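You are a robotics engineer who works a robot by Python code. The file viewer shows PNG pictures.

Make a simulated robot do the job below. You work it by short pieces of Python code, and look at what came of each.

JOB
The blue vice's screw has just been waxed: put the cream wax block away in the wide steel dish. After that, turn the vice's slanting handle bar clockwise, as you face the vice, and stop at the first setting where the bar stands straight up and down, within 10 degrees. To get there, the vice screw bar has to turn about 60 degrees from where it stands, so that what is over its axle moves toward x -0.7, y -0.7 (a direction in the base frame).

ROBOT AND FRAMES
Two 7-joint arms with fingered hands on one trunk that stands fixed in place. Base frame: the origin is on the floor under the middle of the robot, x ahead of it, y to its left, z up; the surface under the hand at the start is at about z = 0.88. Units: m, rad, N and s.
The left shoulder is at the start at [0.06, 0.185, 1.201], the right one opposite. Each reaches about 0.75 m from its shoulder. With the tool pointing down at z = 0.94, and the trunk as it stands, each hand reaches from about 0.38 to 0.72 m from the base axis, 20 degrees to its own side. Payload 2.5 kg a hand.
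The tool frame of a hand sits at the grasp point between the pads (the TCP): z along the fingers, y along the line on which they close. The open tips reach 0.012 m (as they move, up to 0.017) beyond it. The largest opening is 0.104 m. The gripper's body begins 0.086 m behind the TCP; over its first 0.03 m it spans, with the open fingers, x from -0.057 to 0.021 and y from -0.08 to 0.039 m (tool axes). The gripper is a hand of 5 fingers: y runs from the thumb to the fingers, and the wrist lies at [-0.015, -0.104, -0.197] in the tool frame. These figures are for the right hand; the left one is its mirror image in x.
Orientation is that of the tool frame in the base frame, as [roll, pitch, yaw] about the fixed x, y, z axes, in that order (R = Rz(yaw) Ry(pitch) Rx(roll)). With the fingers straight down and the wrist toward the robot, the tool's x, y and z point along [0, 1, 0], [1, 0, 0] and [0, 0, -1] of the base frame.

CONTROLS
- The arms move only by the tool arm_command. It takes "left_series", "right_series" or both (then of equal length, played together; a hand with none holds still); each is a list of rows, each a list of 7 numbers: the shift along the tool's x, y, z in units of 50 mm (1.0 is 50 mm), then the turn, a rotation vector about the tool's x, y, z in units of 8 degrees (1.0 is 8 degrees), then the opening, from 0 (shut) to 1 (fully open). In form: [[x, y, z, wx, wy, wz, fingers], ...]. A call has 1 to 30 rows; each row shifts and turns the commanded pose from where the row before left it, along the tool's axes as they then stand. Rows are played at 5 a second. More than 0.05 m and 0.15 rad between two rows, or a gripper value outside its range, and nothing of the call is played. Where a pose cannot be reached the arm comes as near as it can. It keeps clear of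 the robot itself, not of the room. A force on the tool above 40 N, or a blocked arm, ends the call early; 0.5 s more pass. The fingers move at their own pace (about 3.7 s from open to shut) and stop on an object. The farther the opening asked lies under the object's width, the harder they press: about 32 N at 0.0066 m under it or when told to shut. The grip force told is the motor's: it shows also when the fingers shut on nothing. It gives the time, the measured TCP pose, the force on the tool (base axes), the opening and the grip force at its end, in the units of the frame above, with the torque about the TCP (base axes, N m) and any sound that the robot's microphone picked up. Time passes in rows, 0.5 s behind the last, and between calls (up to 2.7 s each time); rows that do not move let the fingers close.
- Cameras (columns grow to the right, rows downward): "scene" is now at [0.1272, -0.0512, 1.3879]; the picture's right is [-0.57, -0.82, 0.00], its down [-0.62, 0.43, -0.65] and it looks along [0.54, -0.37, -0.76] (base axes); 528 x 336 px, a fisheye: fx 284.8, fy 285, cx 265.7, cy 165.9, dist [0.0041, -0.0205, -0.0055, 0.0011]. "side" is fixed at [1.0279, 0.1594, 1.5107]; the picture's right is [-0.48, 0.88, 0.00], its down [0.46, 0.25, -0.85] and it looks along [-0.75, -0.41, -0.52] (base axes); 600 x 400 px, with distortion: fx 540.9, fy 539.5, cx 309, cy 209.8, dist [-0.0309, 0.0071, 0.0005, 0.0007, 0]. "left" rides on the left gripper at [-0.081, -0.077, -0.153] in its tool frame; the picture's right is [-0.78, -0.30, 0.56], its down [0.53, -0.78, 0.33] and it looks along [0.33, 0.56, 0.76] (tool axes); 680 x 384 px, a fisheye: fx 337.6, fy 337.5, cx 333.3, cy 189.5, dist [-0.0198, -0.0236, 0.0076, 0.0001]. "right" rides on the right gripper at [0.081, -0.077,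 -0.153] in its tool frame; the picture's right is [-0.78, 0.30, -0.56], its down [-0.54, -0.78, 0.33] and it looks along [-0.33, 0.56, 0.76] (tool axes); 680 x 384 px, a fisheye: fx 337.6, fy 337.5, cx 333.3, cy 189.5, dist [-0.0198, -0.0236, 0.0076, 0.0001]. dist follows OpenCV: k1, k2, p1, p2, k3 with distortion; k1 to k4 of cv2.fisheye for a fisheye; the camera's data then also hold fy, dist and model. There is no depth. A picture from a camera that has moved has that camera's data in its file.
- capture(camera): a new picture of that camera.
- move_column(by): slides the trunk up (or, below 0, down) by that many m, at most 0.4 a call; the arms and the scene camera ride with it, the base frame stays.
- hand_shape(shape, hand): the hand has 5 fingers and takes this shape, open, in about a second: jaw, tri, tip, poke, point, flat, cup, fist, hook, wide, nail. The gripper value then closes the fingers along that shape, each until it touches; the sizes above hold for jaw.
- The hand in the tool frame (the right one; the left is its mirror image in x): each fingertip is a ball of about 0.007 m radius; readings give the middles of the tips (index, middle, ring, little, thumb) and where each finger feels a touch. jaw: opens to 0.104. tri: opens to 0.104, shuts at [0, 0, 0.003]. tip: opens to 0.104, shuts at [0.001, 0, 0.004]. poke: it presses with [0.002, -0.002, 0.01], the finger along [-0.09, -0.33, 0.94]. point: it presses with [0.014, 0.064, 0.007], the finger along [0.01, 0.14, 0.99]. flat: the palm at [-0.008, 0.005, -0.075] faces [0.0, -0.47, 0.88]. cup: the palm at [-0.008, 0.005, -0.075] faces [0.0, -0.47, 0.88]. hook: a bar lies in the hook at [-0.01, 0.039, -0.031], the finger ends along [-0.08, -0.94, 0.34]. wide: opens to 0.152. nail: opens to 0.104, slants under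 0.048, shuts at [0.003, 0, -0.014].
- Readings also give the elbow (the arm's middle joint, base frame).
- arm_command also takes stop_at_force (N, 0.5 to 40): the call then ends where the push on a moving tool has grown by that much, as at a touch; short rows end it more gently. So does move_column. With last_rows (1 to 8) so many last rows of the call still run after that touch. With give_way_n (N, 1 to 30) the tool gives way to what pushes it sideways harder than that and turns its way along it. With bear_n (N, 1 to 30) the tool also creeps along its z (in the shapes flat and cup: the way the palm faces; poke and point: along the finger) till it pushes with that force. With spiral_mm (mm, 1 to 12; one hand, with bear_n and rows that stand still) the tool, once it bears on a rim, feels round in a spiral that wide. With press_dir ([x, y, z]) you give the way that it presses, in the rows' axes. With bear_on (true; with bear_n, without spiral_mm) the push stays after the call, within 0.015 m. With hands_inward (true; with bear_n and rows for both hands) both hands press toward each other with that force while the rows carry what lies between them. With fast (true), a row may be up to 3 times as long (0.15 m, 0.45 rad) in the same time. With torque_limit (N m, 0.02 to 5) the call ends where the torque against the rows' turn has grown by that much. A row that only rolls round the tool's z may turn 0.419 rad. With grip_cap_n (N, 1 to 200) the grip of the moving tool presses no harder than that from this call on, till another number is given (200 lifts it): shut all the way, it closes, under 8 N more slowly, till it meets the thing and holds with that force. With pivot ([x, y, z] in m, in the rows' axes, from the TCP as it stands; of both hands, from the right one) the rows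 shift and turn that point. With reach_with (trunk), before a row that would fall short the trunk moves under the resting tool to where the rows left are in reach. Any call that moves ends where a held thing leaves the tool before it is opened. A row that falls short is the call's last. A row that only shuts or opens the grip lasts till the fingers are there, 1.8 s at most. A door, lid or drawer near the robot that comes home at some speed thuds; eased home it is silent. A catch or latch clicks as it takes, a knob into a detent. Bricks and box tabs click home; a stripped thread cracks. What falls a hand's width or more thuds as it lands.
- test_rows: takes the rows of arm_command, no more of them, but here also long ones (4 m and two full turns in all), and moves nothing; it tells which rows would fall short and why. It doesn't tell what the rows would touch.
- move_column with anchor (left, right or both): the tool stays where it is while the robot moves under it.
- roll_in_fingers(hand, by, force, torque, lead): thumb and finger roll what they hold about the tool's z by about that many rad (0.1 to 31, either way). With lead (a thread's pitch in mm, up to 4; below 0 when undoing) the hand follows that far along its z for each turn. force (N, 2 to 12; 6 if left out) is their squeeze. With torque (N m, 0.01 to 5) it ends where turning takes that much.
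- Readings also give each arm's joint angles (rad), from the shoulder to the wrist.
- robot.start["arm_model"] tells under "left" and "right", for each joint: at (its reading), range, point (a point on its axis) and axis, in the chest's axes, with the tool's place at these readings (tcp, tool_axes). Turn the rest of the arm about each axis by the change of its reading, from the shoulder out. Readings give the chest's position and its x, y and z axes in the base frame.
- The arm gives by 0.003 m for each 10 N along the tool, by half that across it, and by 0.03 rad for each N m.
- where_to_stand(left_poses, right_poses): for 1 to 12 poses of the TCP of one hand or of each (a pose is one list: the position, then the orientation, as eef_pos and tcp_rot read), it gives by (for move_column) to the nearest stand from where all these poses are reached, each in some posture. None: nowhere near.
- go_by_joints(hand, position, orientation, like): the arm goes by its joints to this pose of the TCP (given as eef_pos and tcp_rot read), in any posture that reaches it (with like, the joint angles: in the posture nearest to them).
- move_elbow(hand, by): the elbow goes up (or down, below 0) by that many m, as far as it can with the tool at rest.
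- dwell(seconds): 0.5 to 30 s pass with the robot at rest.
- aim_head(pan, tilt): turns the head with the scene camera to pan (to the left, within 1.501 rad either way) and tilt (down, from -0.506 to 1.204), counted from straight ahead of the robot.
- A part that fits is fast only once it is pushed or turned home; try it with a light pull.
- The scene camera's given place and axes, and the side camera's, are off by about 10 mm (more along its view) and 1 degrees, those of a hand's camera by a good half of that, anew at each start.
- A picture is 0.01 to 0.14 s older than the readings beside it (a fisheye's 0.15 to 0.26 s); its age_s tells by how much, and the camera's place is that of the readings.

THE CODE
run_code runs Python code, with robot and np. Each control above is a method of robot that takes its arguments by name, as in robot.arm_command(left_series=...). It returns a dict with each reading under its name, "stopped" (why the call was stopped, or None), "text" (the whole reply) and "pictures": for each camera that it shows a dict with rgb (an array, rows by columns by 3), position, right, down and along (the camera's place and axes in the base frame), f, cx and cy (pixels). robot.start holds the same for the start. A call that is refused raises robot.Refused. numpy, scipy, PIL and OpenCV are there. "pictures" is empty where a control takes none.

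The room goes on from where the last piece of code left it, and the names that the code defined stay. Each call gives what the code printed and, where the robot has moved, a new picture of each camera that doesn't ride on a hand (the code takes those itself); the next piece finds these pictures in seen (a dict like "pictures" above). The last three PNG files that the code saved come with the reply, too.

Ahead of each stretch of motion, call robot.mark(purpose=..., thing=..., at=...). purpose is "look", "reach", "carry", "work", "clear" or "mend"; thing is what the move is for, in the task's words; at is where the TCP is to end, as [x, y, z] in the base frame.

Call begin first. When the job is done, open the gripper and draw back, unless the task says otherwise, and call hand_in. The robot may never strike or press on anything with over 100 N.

Request:
begin()

```text
The code runs in /workdir/runs/start0.
clock: 0.0
left_eef_pos: [0.4296, 0.0502, 1.1974]
left_tcp_rot: [-3.139, 0.0, 1.57]
left_contact_force: [-0.4, -0.6, -0.6]
left_wrist_torque: [0.04, 0.0, -0.01]
left_width: 0.1036
left_grip_force: 0.3
left_shape: jaw
left_fingertips: [[-0.0054, 0.0579, 0.0025], [0.0107, 0.059, 0.0038], [0.029, 0.0595, -0.0007], [0.0431, 0.0571, -0.0199], [0.0003, -0.0591, 0.0014]]
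left_joint angles: [2.059, 0.538, -1.389, 1.868, 1.47, -1.705, 1.312]
left_elbow: [0.2712, 0.308, 1.3179]
right_eef_pos: [0.3904, -0.2734, 1.2843]
right_tcp_rot: [3.141, -0.001, 1.57]
right_contact_force: [0.0, -0.2, 0.4]
right_wrist_torque: [0.02, 0.0, -0.02]
right_width: 0.1035
right_grip_force: 0.1
right_shape: jaw
right_fingertips: [[0.0066, 0.0577, 0.0024], [-0.0107, 0.059, 0.0039], [-0.028, 0.0594, -0.0001], [-0.0425, 0.0573, -0.0196], [0.0004, -0.0584, 0.0019]]
right_joint angles: [2.023, 1.044, -0.965, 1.73, -1.606, 2.016, -2.492]
right_elbow: [0.1895, -0.4106, 1.2745]
trunk travel left (down, up): [-0.756, 0.094]
chest position: [0.0043, -0.0015, 1.2014]
chest axes: [[1.0, -0.0002, -0.0034], [0.0002, 1.0, 0.0011], [0.0034, -0.0011, 1.0]]
head pan, tilt: [-0.6, 0.855]
at 0 s; pictures: scene, side
```

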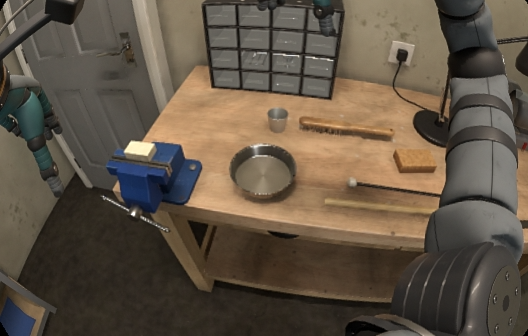

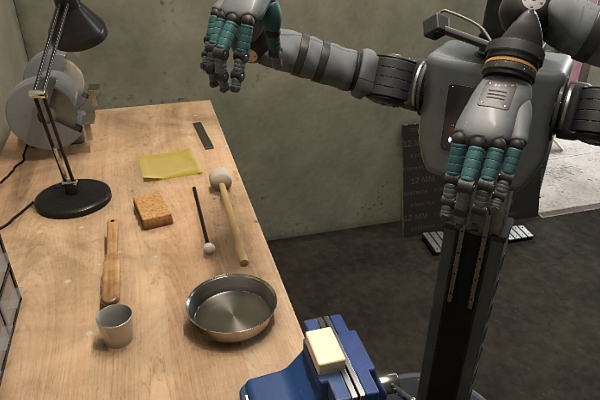

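```python
from PIL import Image
import cv2, json
print(robot.start.keys())
print(robot.start['arm_model'])
P={}
for c in ['scene','side','left','right']:
    r=robot.capture(camera=c)
    p=r['pictures'][c]; P[c]=p
    print(c,{k:v for k,v in p.items() if k!='rgb'})
def crop(p,x0,y0,x1,y1,s,name):
    im=Image.fromarray(p['rgb'][y0:y1,x0:x1]).resize(((x1-x0)*s,(y1-y0)*s),Image.BICUBIC); im.save(name)
crop(P['scene'],80,120,320,260,6,'a.png')
crop(P['left'],0,0,680,384,2,'b.png')
crop(P['right'],0,0,680,384,2,'c.png')
```

```text
dict_keys(['stopped', 'text', 'clock', 'left_eef_pos', 'left_tcp_rot', 'left_contact_force', 'left_wrist_torque', 'left_width', 'left_grip_force', 'left_shape', 'left_fingertips', 'left_joint angles', 'left_elbow', 'right_eef_pos', 'right_tcp_rot', 'right_contact_force', 'right_wrist_torque', 'right_width', 'right_grip_force', 'right_shape', 'right_fingertips', 'right_joint angles', 'right_elbow', 'trunk travel left (down, up)', 'chest position', 'chest axes', 'head pan, tilt', 'pictures', 'arm_model'])
{'left': {'at': [2.06001, 0.53791, -1.38893, 1.8682, 1.46887, -1.70554, 1.31214], 'range': [[-1.15192, 2.96706], [-0.40143, 2.56563], [-2.56563, 2.56563], [0.03491, 2.51327], [-2.86234, 2.86234], [-2.00713, 2.00713], [-3.00197, 3.00197]], 'point': [[0.0559, 0.1261, 0.0], [0.0559, 0.1863, 0.0], [0.1172, 0.2278, 0.0328], [0.2674, 0.3078, 0.1174], [0.2938, 0.2346, 0.1489], [0.3148, 0.0686, 0.1944], [0.3481, 0.0685, 0.1507]], 'axis': [[0.0, -1.0, 0.0011], [-0.4729, 0.0009, 0.8811], [-0.7567, -0.5127, -0.4056], [0.5468, -0.1563, -0.8226], [-0.1209, 0.9574, -0.2623], [-0.7686, -0.2575, -0.5857], [-0.6063, 0.0009, 0.7952]], 'slides': [False, False, False, False, False, False, False], 'tcp': [0.4204, 0.0533, -0.0022], 'tool_axes': [[-0.0008, 1.0, -0.0018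], [1.0, 0.0008, 0.0056], [0.0056, -0.0018, -1.0]]}, 'right': {'at': [2.02301, 1.04371, -0.96569, 1.72997, -1.605, 2.01516, -2.49233], 'range': [[-1.15192, 2.96706], [-0.40143, 2.56563], [-2.56563, 2.56563], [0.03491, 2.51327], [-2.86234, 2.86234], [-2.00713, 2.00713], [-3.00197, 3.00197]], 'point': [[0.0559, -0.1235, 0.0003], [0.0559, -0.1837, 0.0004], [0.0925, -0.2537, 0.0184], [0.1856, -0.4087, 0.0768], [0.2212, -0.3799, 0.1473], [0.2752, -0.2852, 0.2821], [0.3086, -0.2852, 0.2383]], 'axis': [[0.0, -1.0, 0.0011], [0.44, -0.001, -0.898], [0.4517, -0.8641, 0.2222], [-0.8034, -0.2856, 0.5226], [0.3115, 0.5463, 0.7775], [-0.4798, 0.7967, -0.3676], [0.6066, -0.0015, -0.795]], 'slides': [False, False, False, False, False, False, False], 'tcp': [0.3809, -0.2705, 0.0854], 'tool_axes': [[0.001, 1.0, -0.0011], [1.0, -0.001, 0.006], [0.006, -0.0011, -1.0]]}}
scene {'position': array([ 0.1272, -0.0512,  1.3879]), 'right': array([-0.5655, -0.8248,  0.001 ]), 'down': array([-0.6244,  0.4273, -0.6539]), 'along': array([ 0.5389, -0.3704, -0.7566]), 'f': 284.8, 'cx': 265.7, 'cy': 165.9, 'fy': 285.0, 'dist': array([ 0.0041, -0.0205, -0.0055,  0.0011]), 'model': 'fisheye', 'age_s': 0.187}
side {'position': array([1.0279, 0.1594, 1.5107]), 'right': array([-0.4777,  0.8785,  0.    ]), 'down': array([ 0.4611,  0.2508, -0.8512]), 'along': array([-0.7477, -0.4066, -0.5249]), 'f': 540.9, 'cx': 309.0, 'cy': 209.8, 'fy': 539.5, 'dist': array([-0.0309,  0.0071,  0.0005,  0.0007,  0.    ]), 'model': 'radial', 'age_s': 0.028}
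left {'position': array([ 0.3528, -0.0299,  1.349 ]), 'right': array([-0.2968, -0.775 , -0.5579]), 'down': array([-0.7776,  0.5354, -0.33  ]), 'along': array([ 0.5545,  0.3358, -0.7615]), 'f': 337.6, 'cx': 333.3, 'cy': 189.5, 'fy': 337.5, 'dist': array([-0.0198, -0.0236,  0.0076,  0.0001]), 'model': 'fisheye', 'age_s': 0.218}
right {'position': array([ 0.3111, -0.1915,  1.4351]), 'right': array([ 0.2955, -0.7769,  0.556 ]), 'down': array([-0.778 , -0.5335, -0.3319]), 'along': array([ 0.5545, -0.3345, -0.762 ]), 'f': 337.6, 'cx': 333.3, 'cy': 189.5, 'fy': 337.5, 'dist': array([-0.0198, -0.0236,  0.0076,  0.0001]), 'model': 'fisheye', 'age_s': 0.196}
at 0 s; pictures: a.png, b.png, c.png
```

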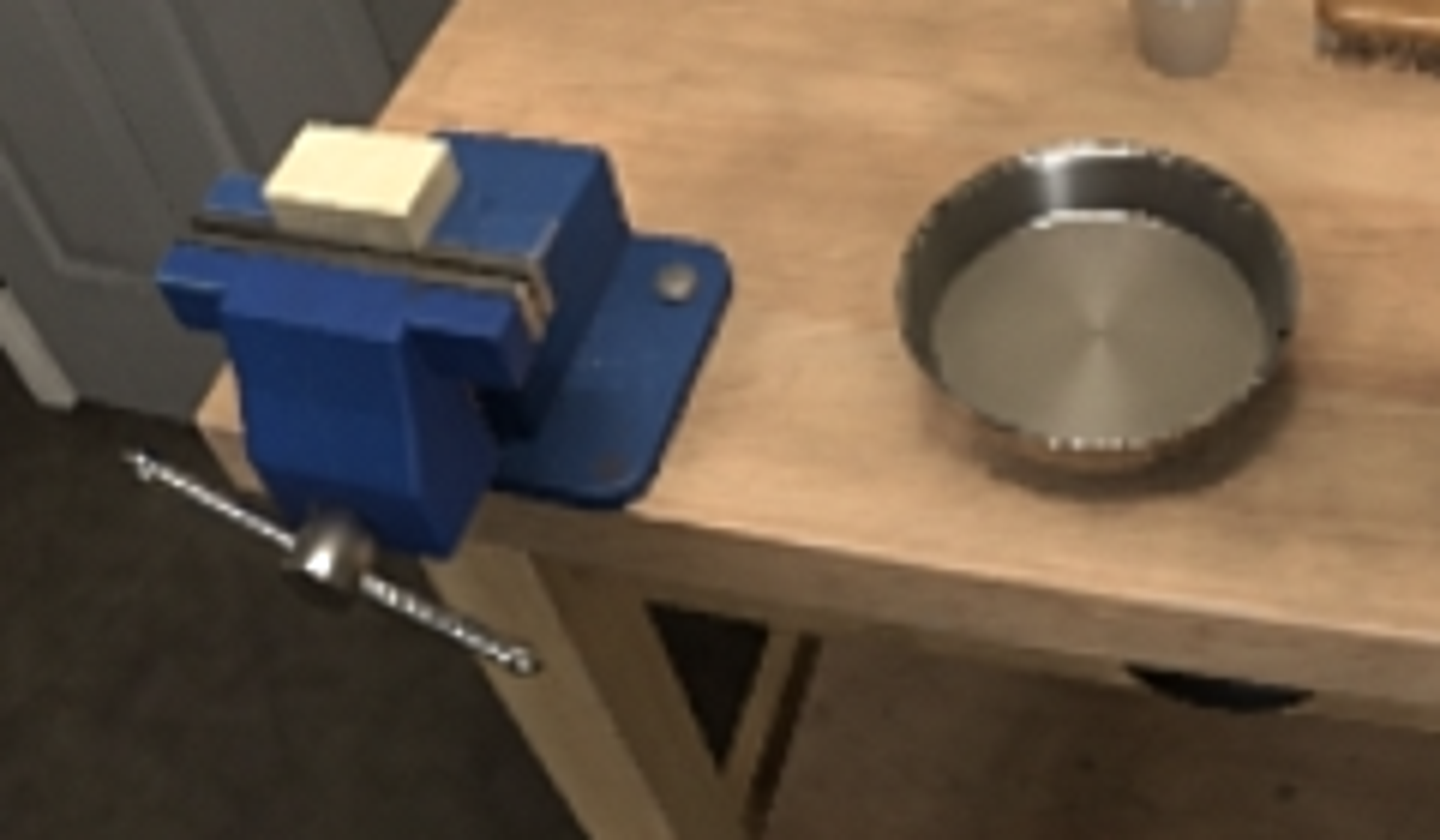

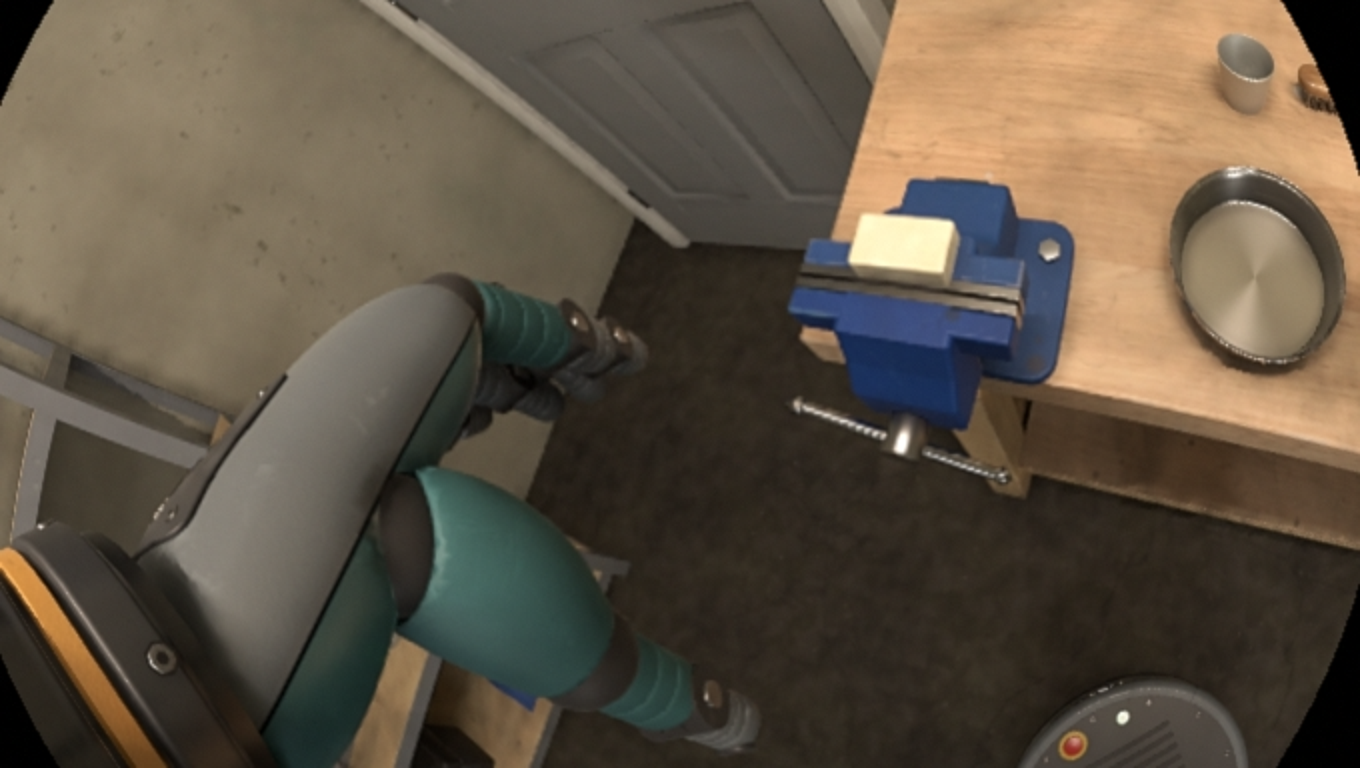

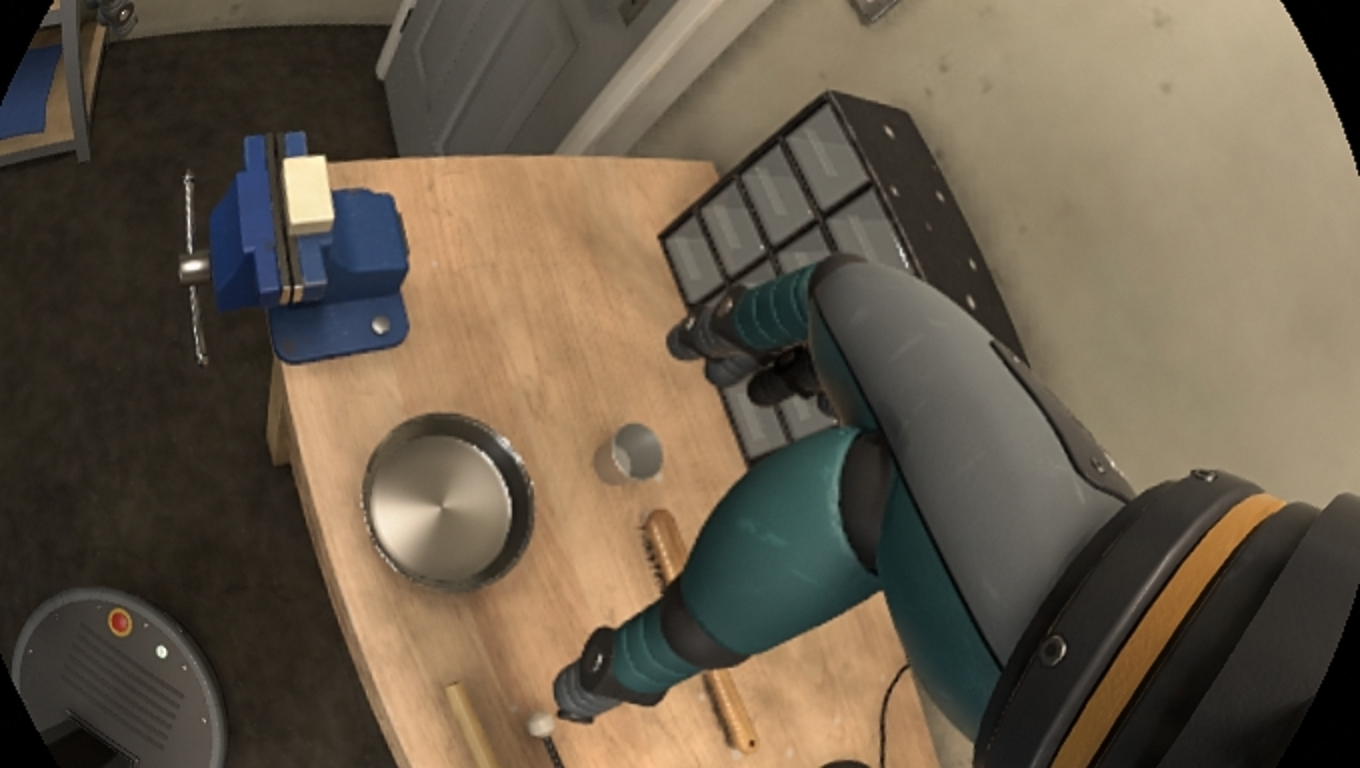

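```python
crop(P['left'],380,80,560,260,6,'a.png')
crop(P['right'],70,50,220,200,7,'b.png')
crop(P['side'],230,290,430,400,7,'c.png')
```

```text
at 0 s; pictures: a.png, b.png, c.png
```

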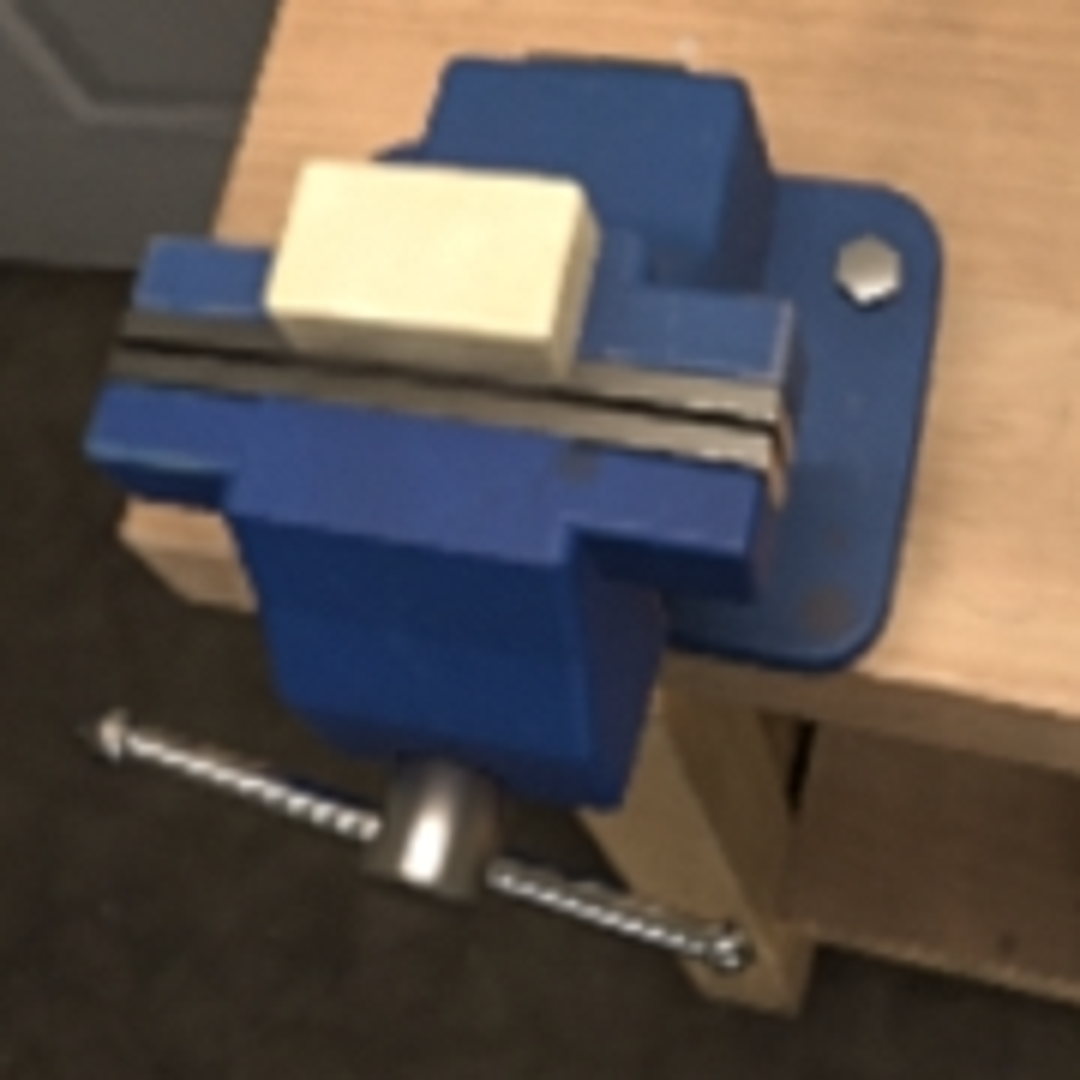

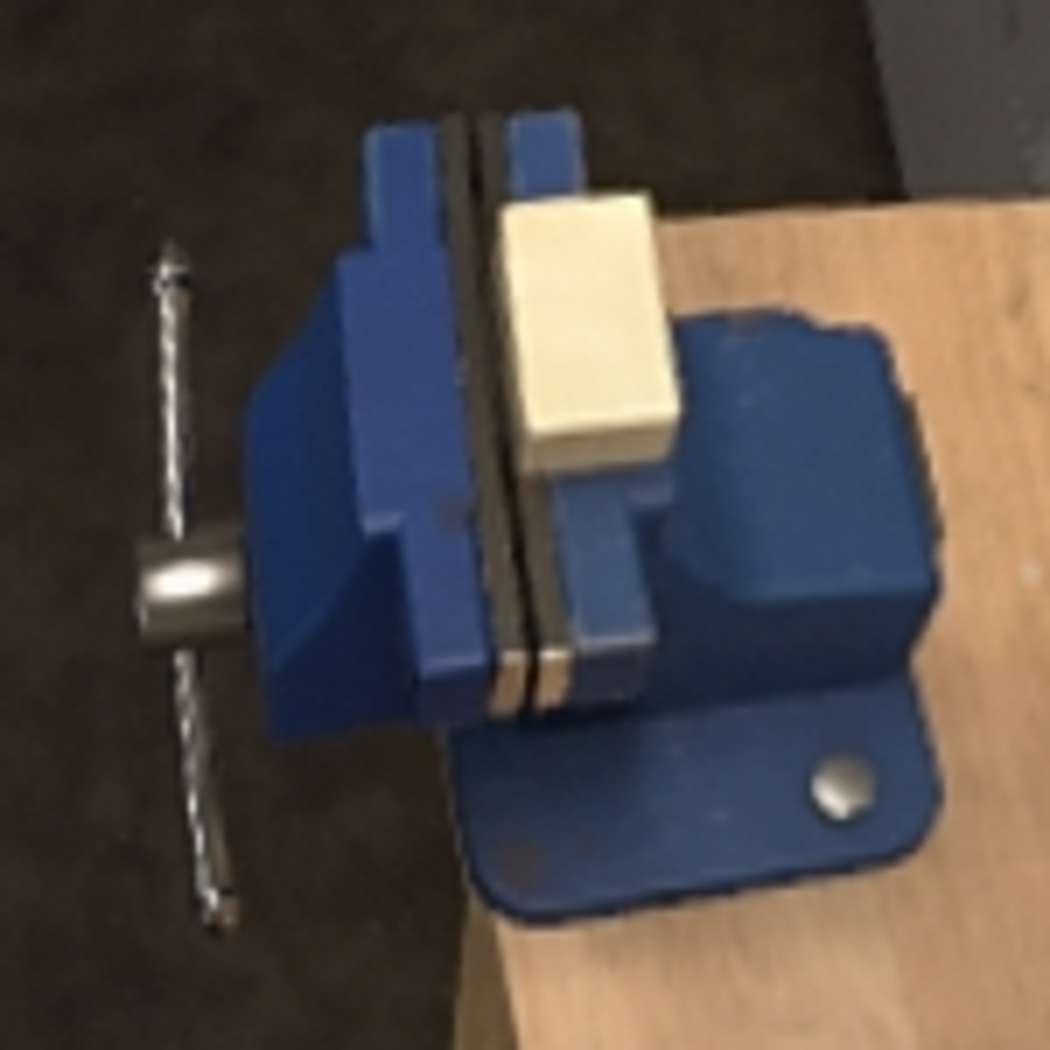

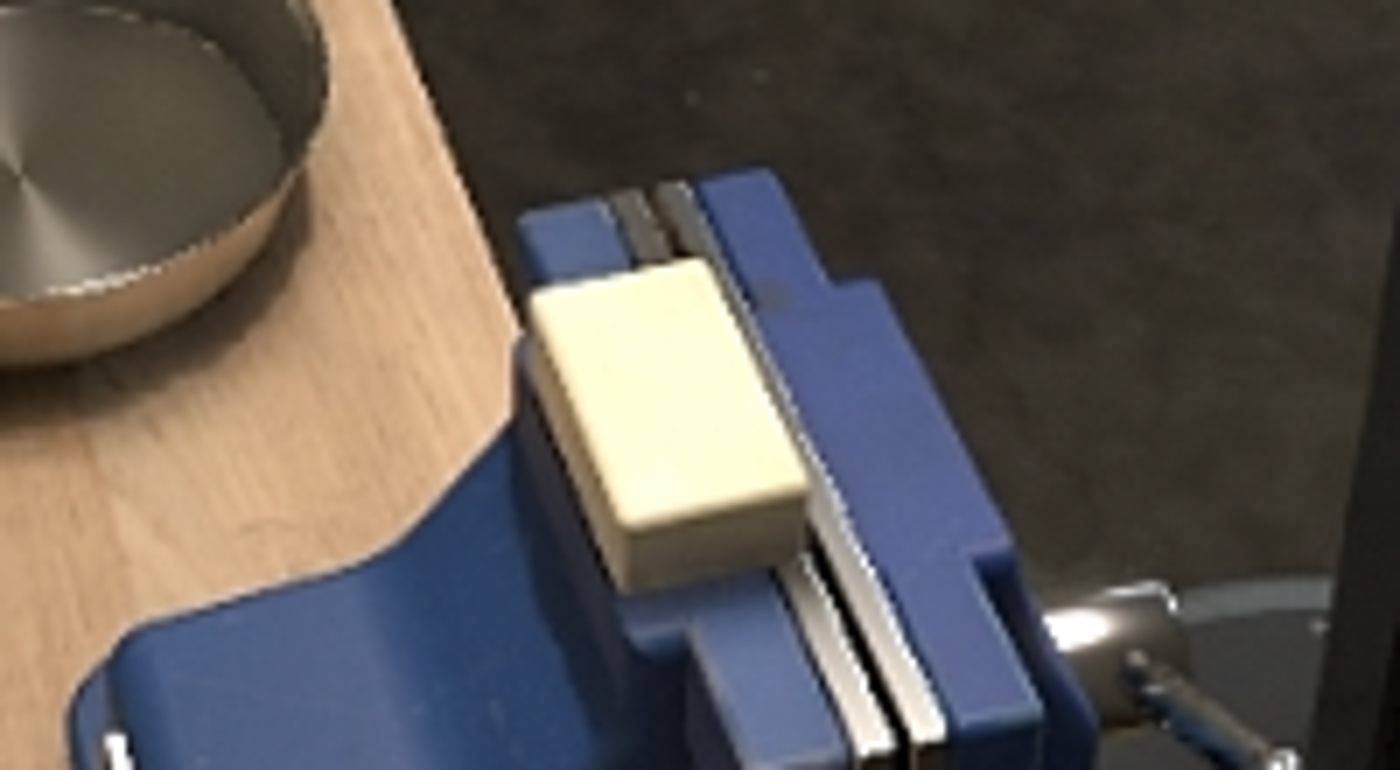

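```python
from scipy.spatial.transform import Rotation as Rot
from scipy.optimize import least_squares
np.set_printoptions(precision=4,suppress=True,linewidth=160)
def Kof(p): return np.array([[p['f'],0,p['cx']],[0,p['fy'],p['cy']],[0,0,1.]])
def Rof(p): return np.array([p['right'],p['down'],p['along']]).T
def ray(p,uv):
    pt=np.array([[uv]],float)
    if p['model']=='fisheye': n=cv2.fisheye.undistortPoints(pt,Kof(p),np.array(p['dist'],float))[0,0]
    else: n=cv2.undistortPoints(pt,Kof(p),np.array(p['dist'],float))[0,0]
    d=Rof(p)@np.array([n[0],n[1],1]); return np.array(p['position']),d/np.linalg.norm(d)
def proj(p,X):
    X=np.atleast_2d(X); c=(X-p['position'])@Rof(p)
    if p['model']=='fisheye':
        r=np.hypot(c[:,0],c[:,1]); th=np.arctan2(r,c[:,2]); k=p['dist']
        td=th*(1+k[0]*th**2+k[1]*th**4+k[2]*th**6+k[3]*th**8)
        return np.c_[p['f']*td*c[:,0]/r+p['cx'],p['fy']*td*c[:,1]/r+p['cy']]
    return cv2.projectPoints(c.reshape(-1,1,3),np.zeros(3),np.zeros(3),Kof(p),np.array(p['dist'],float))[0][:,0]
def tri(obs):
    A=np.zeros((3,3));b=np.zeros(3);rs=[]
    for p,uv in obs:
        o,d=ray(p,uv);M=np.eye(3)-np.outer(d,d);A+=M;b+=M@o;rs.append((o,M))
    X=np.linalg.solve(A,b); return X,np.array([np.linalg.norm(M@(X-o)) for o,M in rs])
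def cp(x0,y0,s): return lambda u,v:(x0+u/s-0.5,y0+v/s-0.5)
L=cp(380,80,6);R_=cp(70,50,7);S=cp(230,290,7);C=cp(80,120,6);H=cp(0,0,2)
pts={
'wBL':dict(left=L(303,160),right=R_(648,192),side=S(622,528),scene=C(308,122)),
'wBR':dict(left=L(583,180),right=R_(682,414),side=S(527,296),scene=C(450,142)),
'wFR':dict(left=L(552,338),right=R_(527,432),side=S(700,257),scene=C(408,213)),
'wFL':dict(left=L(265,305),right=R_(500,205),side=S(810,487),scene=C(262,192)),
'barL':dict(left=L(112,735),right=R_(170,273),scene=C(142,465)),
'barR':dict(left=L(730,950),right=R_(217,908),scene=C(520,660)),
'dish':dict(left=H(1254,278),right=H(443,508),scene=C(1098,335),side=S(20,175)),
'bolt':dict(left=L(868,268),right=R_(843,787),scene=C(676,281)),
'jFR':dict(left=L(748,552),right=R_(420,672),scene=C(503,338),side=S(768,168)),
'jFL':dict(left=L(87,445),right=R_(366,130),scene=C(158,272),side=S(1040,712)),
'jBR':dict(left=L(792,303),right=R_(652,632),side=S(520,215)),
'jBL':dict(left=L(152,238),right=R_(578,108),scene=C(225,173)),
'fR':dict(left=L(555,562),right=R_(365,525),side=S(880,280),scene=C(400,338)),
'fL':dict(left=L(225,508),right=R_(338,260),side=S(1010,545),scene=C(220,310)),
'rust':dict(left=L(828,608),right=R_(520,862),scene=C(608,466)),
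'rust2':dict(left=L(575,460),right=R_(455,512),side=S(772,297)),
}
T={}
for k,v in pts.items():
    X,e=tri([(P[c],uv) for c,uv in v.items()]); T[k]=X
    X2,e2=tri([(P[c],uv) for c,uv in v.items() if c in('left','right')])
    print(k,X,e*1000,X2,e2*1000)
```

```text
wBL [ 0.6194 -0.0459  1.0068] [3.2069 3.9403 3.567  1.1932] [ 0.6154 -0.0454  1.0117] [3.2173 3.2173]
wBR [ 0.577  -0.0886  1.0059] [2.3771 3.6673 3.0231 1.5103] [ 0.5708 -0.0882  1.0152] [2.2668 2.2668]
wFR [ 0.5521 -0.0646  1.0062] [1.3059 3.8967 3.5435 0.7755] [ 0.5468 -0.0641  1.0139] [1.9338 1.9338]
wFL [ 0.5947 -0.0215  1.0066] [2.8829 4.1634 3.6532 0.8682] [ 0.5904 -0.0213  1.0121] [3.1229 3.1229]
barL [0.5654 0.0631 0.943 ] [2.4105 2.9309 0.6432] [0.5685 0.0655 0.9364] [2.5206 2.5206]
barR [ 0.4672 -0.0323  0.87  ] [0.5039 1.7166 2.2076] [ 0.4678 -0.0327  0.8657] [0.2055 0.2055]
dish [ 0.4762 -0.2873  0.868 ] [4.621  2.8803 4.422  3.3955] [ 0.4695 -0.2819  0.8859] [0.1547 0.1547]
bolt [ 0.5858 -0.1547  0.8841] [3.9568 1.8343 2.6281] [ 0.5817 -0.155   0.8936] [2.3314 2.3314]
jFR [ 0.5027 -0.0743  0.9849] [0.2521 3.3195 0.4402 2.9239] [ 0.4986 -0.0735  0.9925] [0.982 0.982]
jFL [0.6044 0.0275 0.9866] [3.9355 4.9195 0.4738 3.7206] [0.6013 0.0283 0.9903] [3.8833 3.8833]
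jBR [ 0.5399 -0.111   0.9863] [1.0942 3.823  2.8073] [ 0.5339 -0.1096  0.9967] [1.1238 1.1238]
jBL [ 0.6427 -0.0074  0.9845] [3.7693 2.7611 1.2554] [ 0.6401 -0.008   0.9887] [3.1724 3.1724]
fR [ 0.5223 -0.0424  0.9856] [1.5454 2.7749 1.3738 1.7984] [ 0.5206 -0.0413  0.9882] [1.5755 1.5755]
fL [0.5723 0.0086 0.986 ] [3.3385 4.2025 3.826  0.9662] [0.5717 0.01   0.9858] [3.4817 3.4817]
rust [ 0.5209 -0.0947  0.8787] [2.3318 1.5292 2.069 ] [ 0.5194 -0.0958  0.8828] [1.547 1.547]
rust2 [ 0.5373 -0.0569  0.9865] [1.8861 3.22   2.7858] [ 0.5353 -0.0559  0.9894] [2.1626 2.1626]
at 0 s; pictures: none, as the robot has not moved
```

```python
def Rm(rpy): return Rot.from_euler('xyz',rpy).as_matrix()
st=robot.start
def tips(r,h): return np.array(r[h+'_eef_pos'])+np.array(r[h+'_fingertips'])@Rm(r[h+'_tcp_rot']).T
from PIL import ImageDraw
def over(p,x0,y0,x1,y1,s,X=None,rad=None,gain=1.0):
    a=p['rgb'][y0:y1,x0:x1]
    if gain!=1: a=(255*(a/255.)**(1/gain)).astype(np.uint8)
    im=Image.fromarray(a).resize(((x1-x0)*s,(y1-y0)*s),Image.BICUBIC)
    d=ImageDraw.Draw(im)
    if X is not None:
        for x,(u,v) in zip(np.atleast_2d(X),proj(p,X)):
            u=(u-x0+.5)*s;v=(v-y0+.5)*s
            r=3 if rad is None else rad/np.linalg.norm(x-p['position'])*p['f']*s
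            d.ellipse([u-r,v-r,u+r,v+r],outline=(255,0,0))
    return im
TL,TR=tips(st,'left'),tips(st,'right')
al=np.r_[TL,TR]
def hcat(ims):
    W=sum(i.width for i in ims);Hh=max(i.height for i in ims);o=Image.new('RGB',(W,Hh));x=0
    for i in ims:o.paste(i,(x,0));x+=i.width
    return o
hcat([over(P['side'],190,30,290,110,7,al,.007,1.5),over(P['side'],425,170,525,250,7,al,.007,1.5)]).save('a.png')
hcat([over(P['scene'],10,130,90,210,8,al,.007,1.5),over(P['scene'],250,0,350,60,8,al,.007,1.5)]).save('b.png')
hcat([over(P['left'],230,130,400,384,4,TL,.007,1.5),over(P['right'],260,130,430,384,4,TR,.007,1.5)]).save('c.png')
```

```text
at 0 s; pictures: a.png, b.png, c.png
```

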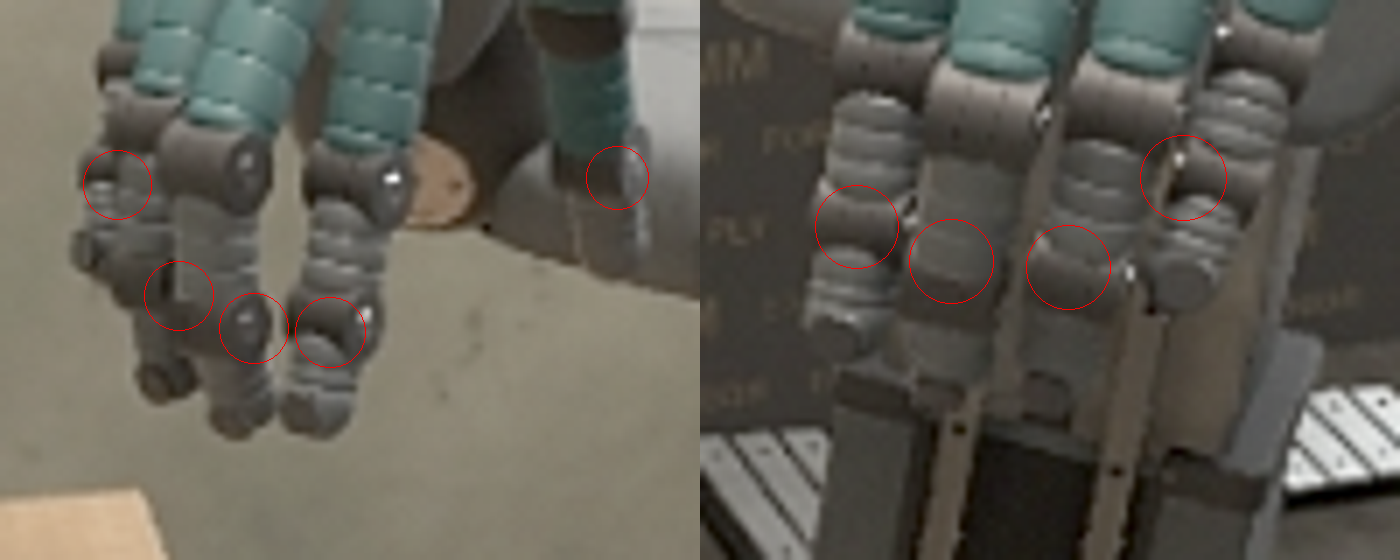

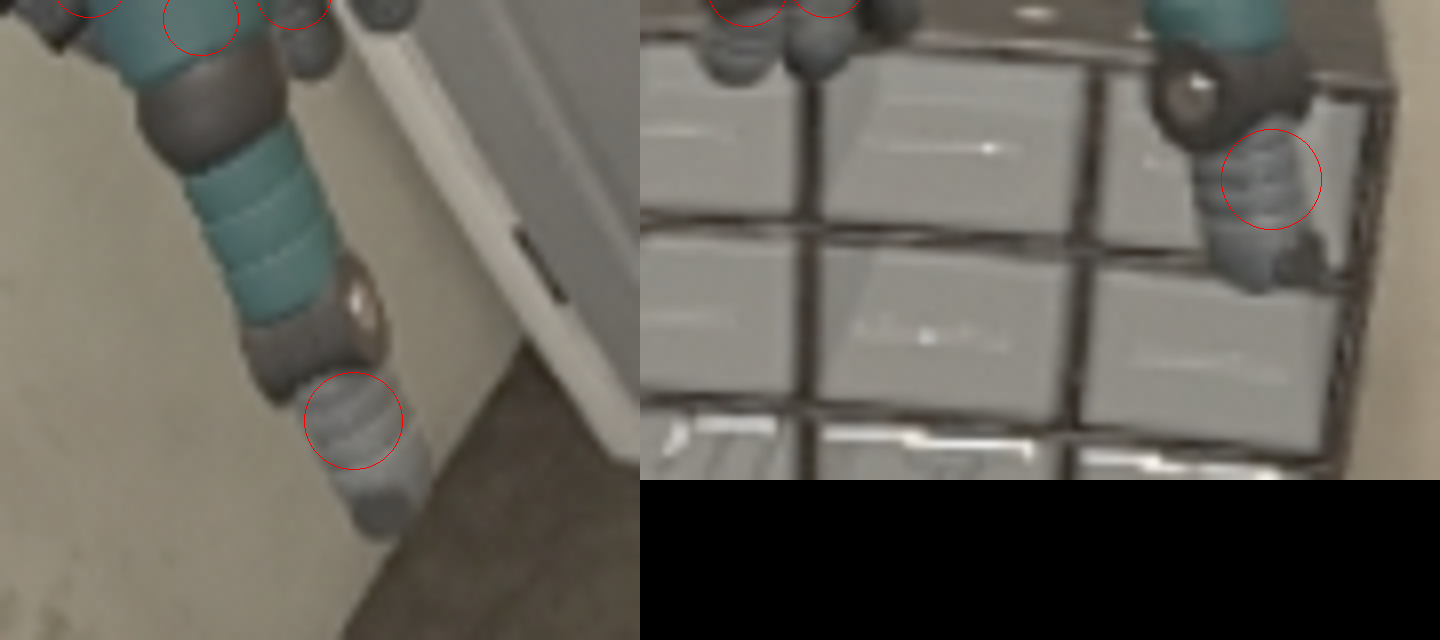

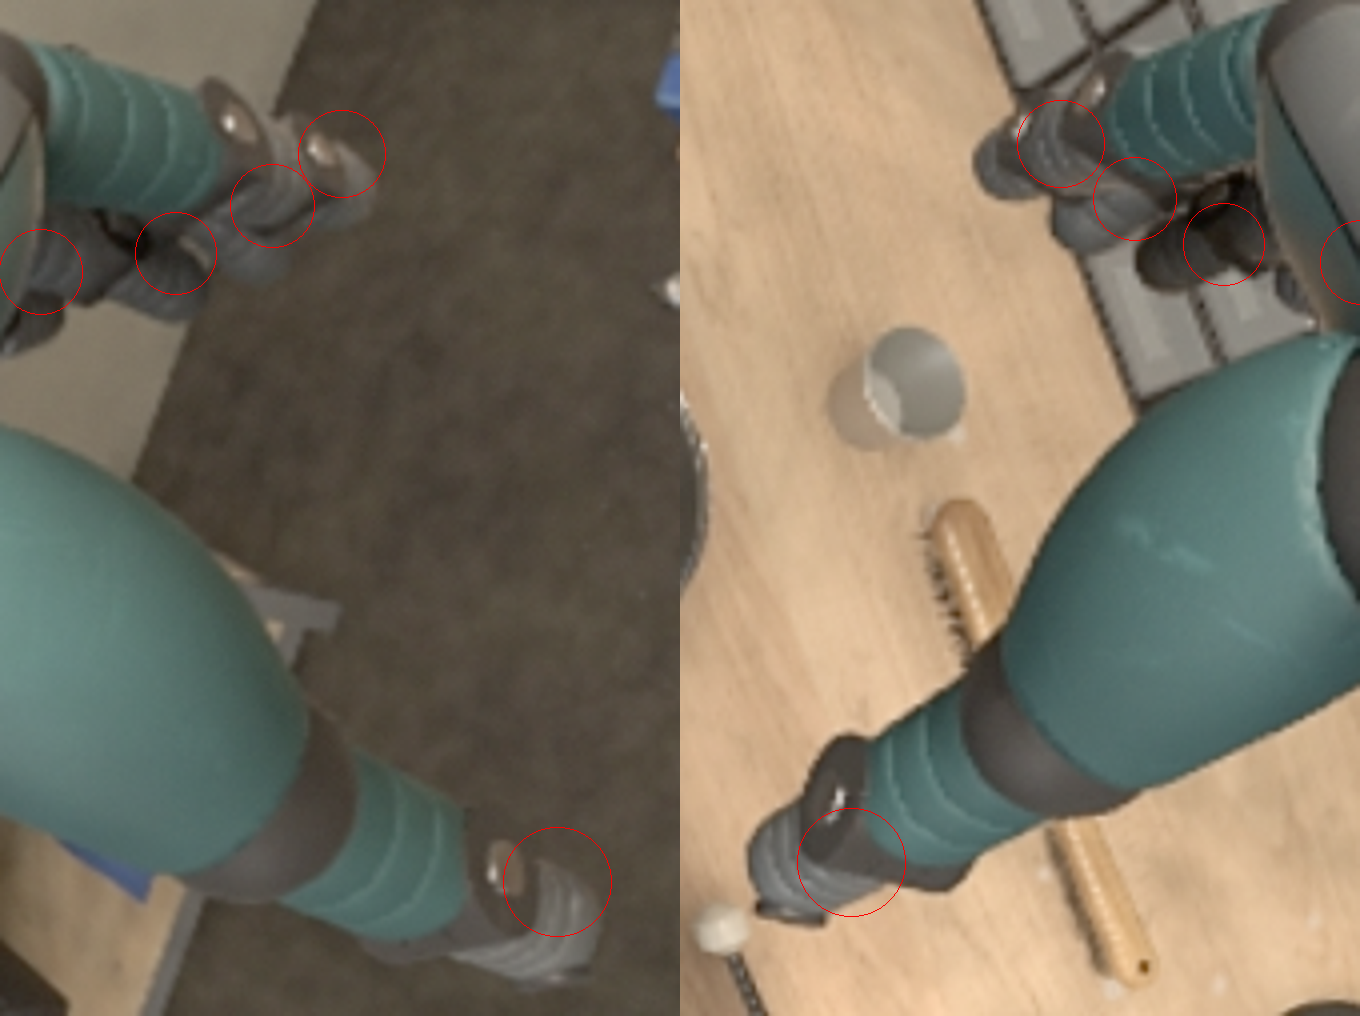

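```python
pts.update({
'red':dict(left=H(1073,745),right=H(120,622)),
'led':dict(left=H(1122,717),right=H(161,652)),
'cup':dict(left=H(1245,58),right=H(637,452),scene=(277.5,112.7),side=(113.7,315.5)),
'ball':dict(right=H(541,724),scene=(352,182.3),side=(209,247.7)),
'hole':dict(right=H(751,742),side=(112,222)),
})
S1=cp(190,30,7);S2=cp(425-100,170,7);C1=cp(10,130,8);C2=cp(250-80,0,8);L1=cp(230,130,4);R1=cp(260-170,130,4)
tipobs=[('side','right',0,S1(317,402)),('side','right',1,S1(240,405)),('side','right',2,S1(166,372)),('side','right',4,S1(608,245)),
('side','left',0,S2(845,322)),('side','left',3,S2(1180,275)),('scene','left',4,C1(386,492)),('scene','right',4,C2(1258,243)),
('left','left',0,L1(333,190)),('left','left',1,L1(250,245)),('left','left',2,L1(168,283)),('left','left',4,L1(550,930)),
('right','right',0,R1(1012,160)),('right','right',1,R1(1090,213)),('right','right',2,R1(1175,255)),('right','right',4,R1(800,868))]
cams=['scene','side','left','right']
def corr(p,c6):
    q=dict(p);R=Rof(p);q['position']=p['position']+R@c6[:3];R2=R@Rot.from_rotvec(c6[3:]).as_matrix()
    q['right'],q['down'],q['along']=R2.T;return q
names=list(pts)
def res(x):
    cc={c:corr(P[c],x[6*i:6*i+6]) for i,c in enumerate(cams)};r=[]
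    for i,c in enumerate(cams):
        k=1 if i<2 else .55
        r+=list(x[6*i:6*i+3]/(np.array([.006,.006,.010])*k))+list(x[6*i+3:6*i+6]/(.012*k))
    off=x[24:27];r+=list(off/np.array([.001,.001,.002]))
    X={k:x[27+3*i:30+3*i] for i,k in enumerate(names)}
    for k in names:
        for c,uv in pts[k].items(): r+=list((proj(cc[c],X[k])[0]-uv)/0.7)
    for c,h,i,uv in tipobs:
        t=np.array(st[h+'_fingertips'][i])+off*[1 if h=='right' else -1,1 if i<4 else -1,1]
        r+=list((proj(cc[c],np.array(st[h+'_eef_pos'])+Rm(st[h+'_tcp_rot'])@t)[0]-uv)/(2.5 if c in('left','right') else 2))
    for g in (['wBL','wBR','wFR','wFL'],['jFR','jFL','jBR','jBL','fR','fL','rust2']):
        z=np.array([X[k][2] for k in g]);r+=list((z-z.mean())/.001)
    return np.array(r)
x0=np.r_[np.zeros(27),np.concatenate([tri([(P[c],uv) for c,uv in pts[k].items()])[0] for k in names])]
sol=least_squares(res,x0,loss='soft_l1',x_scale=0.01);x=sol.x
CC={c:x[6*i:6*i+6] for i,c in enumerate(cams)};print(CC,x[24:27],np.sqrt(np.mean(sol.fun**2)))
cov=np.linalg.inv(sol.jac.T@sol.jac);sd=np.sqrt(np.diag(cov))
T={k:x[27+3*i:30+3*i] for i,k in enumerate(names)}
for i,k in enumerate(names):print(k,T[k],sd[27+3*i:30+3*i])
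d=T['barL']-T['barR'];print(np.linalg.norm(d),np.degrees(np.arctan2(d[2],np.hypot(*d[:2]))),np.degrees(np.arctan2(d[1],d[0])),(T['barL']+T['barR'])/2)
for a,b in [('wFL','wFR'),('wBL','wBR'),('wBL','wFL'),('wBR','wFR'),('jFL','jFR'),('jBL','jBR')]:
    d=T[a]-T[b];print(a,b,np.linalg.norm(d),np.degrees(np.arctan2(d[1],d[0])))
```

```text
{'scene': array([-0.0009, -0.0026, -0.0047,  0.0134,  0.0026,  0.0039]), 'side': array([ 0.0003, -0.0033,  0.0079,  0.0146,  0.0038, -0.0075]), 'left': array([ 0.0021, -0.0056,  0.003 , -0.0009,  0.0008, -0.0008]), 'right': array([ 0.0061, -0.0013, -0.0056,  0.0042,  0.0021,  0.0071])} [0.     0.0006 0.0017] 0.47365574292167434
wBL [ 0.6138 -0.0484  1.0235] [0.0019 0.0013 0.0033]
wBR [ 0.5722 -0.09    1.0233] [0.0017 0.0012 0.0033]
wFR [ 0.5478 -0.0666  1.0234] [0.0016 0.0012 0.0033]
wFL [ 0.5897 -0.0248  1.0235] [0.0018 0.0013 0.0033]
barL [0.5624 0.0562 0.9611] [0.003  0.0021 0.0053]
barR [ 0.4679 -0.0362  0.887 ] [0.0024 0.0016 0.0059]
dish [ 0.4735 -0.2829  0.8905] [0.0019 0.002  0.0047]
bolt [ 0.5846 -0.1562  0.9003] [0.0032 0.0017 0.0059]
jFR [ 0.4996 -0.0758  1.0038] [0.0015 0.0011 0.0034]
jFL [0.5995 0.0231 1.004 ] [0.002  0.0015 0.0034]
jBR [ 0.536  -0.1113  1.0042] [0.0017 0.0012 0.0034]
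jBL [ 0.6357 -0.0124  1.0038] [0.0025 0.0015 0.0035]
fR [ 0.519  -0.0446  1.0041] [0.0016 0.0012 0.0034]
fL [0.5679 0.0045 1.004 ] [0.0018 0.0014 0.0034]
rust [ 0.5207 -0.0973  0.8954] [0.0026 0.0015 0.0057]
rust2 [ 0.5336 -0.0587  1.0046] [0.0017 0.0012 0.0034]
red [0.1677 0.0411 0.2448] [0.0068 0.006  0.0347]
led [ 0.1658 -0.0462  0.2347] [0.0069 0.0042 0.0343]
cup [ 0.601  -0.417   0.9291] [0.0024 0.003  0.0045]
ball [ 0.3376 -0.4368  0.8931] [0.0023 0.0033 0.0056]
hole [ 0.3872 -0.6458  0.9165] [0.0028 0.0057 0.006 ]
0.1515214772105779 29.27339665262929 44.371538208168595 [0.5151 0.01   0.924 ]
wFL wFR 0.05916176706341306 44.999136037099646
wBL wBR 0.0588265310461441 44.991252390221916
wBL wFL 0.033804354172073454 -44.45218791062601
wBR wFR 0.03380156541189518 -43.88259148632869
jFL jFR 0.1405440743302564 44.68011407538572
jBL jBR 0.14044945144094748 44.767698537636484
at 0 s; pictures: none, as the robot has not moved
```

```python
Q={c:corr(P[c],CC[c]) for c in cams}
def circ(c,r,n=40): 
    t=np.linspace(0,2*np.pi,n,endpoint=False);return np.c_[c[0]+r*np.cos(t),c[1]+r*np.sin(t),np.full(n,c[2])]
D=T['dish'];X=np.r_[circ(D,.06),circ(D+[0,0,.033],.07)]
hcat([over(Q['side'],175,255,295,355,6,X),over(Q['scene'],220,130,310,210,7,X)]).save('a.png')
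hcat([over(Q['right'],170,195,280,305,6,X),over(Q['left'],570,75,680,195,6,X)]).save('b.png')
from scipy.spatial.transform import Slerp
def down(yaw): # tool y heading
    y=np.array([np.cos(yaw),np.sin(yaw),0]);z=np.array([0,0,-1.]);return np.c_[np.cross(y,z),y,z]
def rows_from(p0,R0,poses):
    rows=[];p=np.array(p0,float);R=R0
    for q,Rq,g in poses:
        rows.append([*(R.T@(np.array(q)-p)/.05),*(Rot.from_matrix(R.T@Rq).as_rotvec()/np.radians(8)),float(g)]);p=np.array(q,float);R=Rq
    return [[float(v) for v in r] for r in rows]
def pose(r,h): return np.array(r[h+'_eef_pos']),Rm(r[h+'_tcp_rot'])
W=np.mean([T[k] for k in['wBL','wBR','wFR','wFL']],0);print(W)
for h,yaw,yaw2 in [('right',-45,-20),('right',45,10),('left',-45,-48)]:
    R=down(np.radians(yaw));R2=down(np.radians(yaw2))
    ps=[(W+[0,0,.06],R,.6),(W+[0,0,-.01],R,.6),(W+[0,0,.03],R,.6),(D+[0,0,.12],R2,.6),(D+[0,0,.012],R2,.6)]
    r=robot.test_rows(**{h+'_series':rows_from(*pose(st,h),ps)});print(h,yaw,r['text'])
```

```text
[ 0.5809 -0.0575  1.0234]
right -45 right hand would fall short: row 2 (row 2: the arm would meet the other arm; short by 0.036 m and 0.0 rad; another posture of the arm reaches the last pose; with reach_with the robot looks for a place from which the rows are in reach)
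right fingertips at the last pose, as now bent (base frame): [[0.528, -0.296, 0.899], [0.523, -0.312, 0.898], [0.517, -0.328, 0.902], [0.51, -0.342, 0.921], [0.416, -0.262, 0.9]]
right 45 right hand would fall short: row 1, 2, 3, 4 (row 1: joint 7 at its end (1 is at the shoulder); short by 0.054 m and 0.122 rad; another posture of the arm reaches the last pose; with reach_with the robot looks for a place from which the rows are in reach)
right fingertips at the last pose, as now bent (base frame): [[0.527, -0.266, 0.899], [0.531, -0.282, 0.898], [0.534, -0.299, 0.902], [0.535, -0.314, 0.921], [0.413, -0.292, 0.9]]
left -45 left hand would fall short: row 4, 5 (row 4: the arm would meet the robot's body; short by 0.046 m and 0.0 rad; no clear posture reaches the last pose from here; it does with the tool turned by [-0.192, -0.175, 0.0] rad about the base axes; with reach_with the robot looks for a place from which the rows are in reach)
left fingertips at the last pose, as now bent (base frame): [[0.507, -0.328, 0.899], [0.52, -0.318, 0.898], [0.533, -0.307, 0.902], [0.542, -0.295, 0.921], [0.433, -0.237, 0.9]]
at 0 s; pictures: scene, side, a.png, b.png
```

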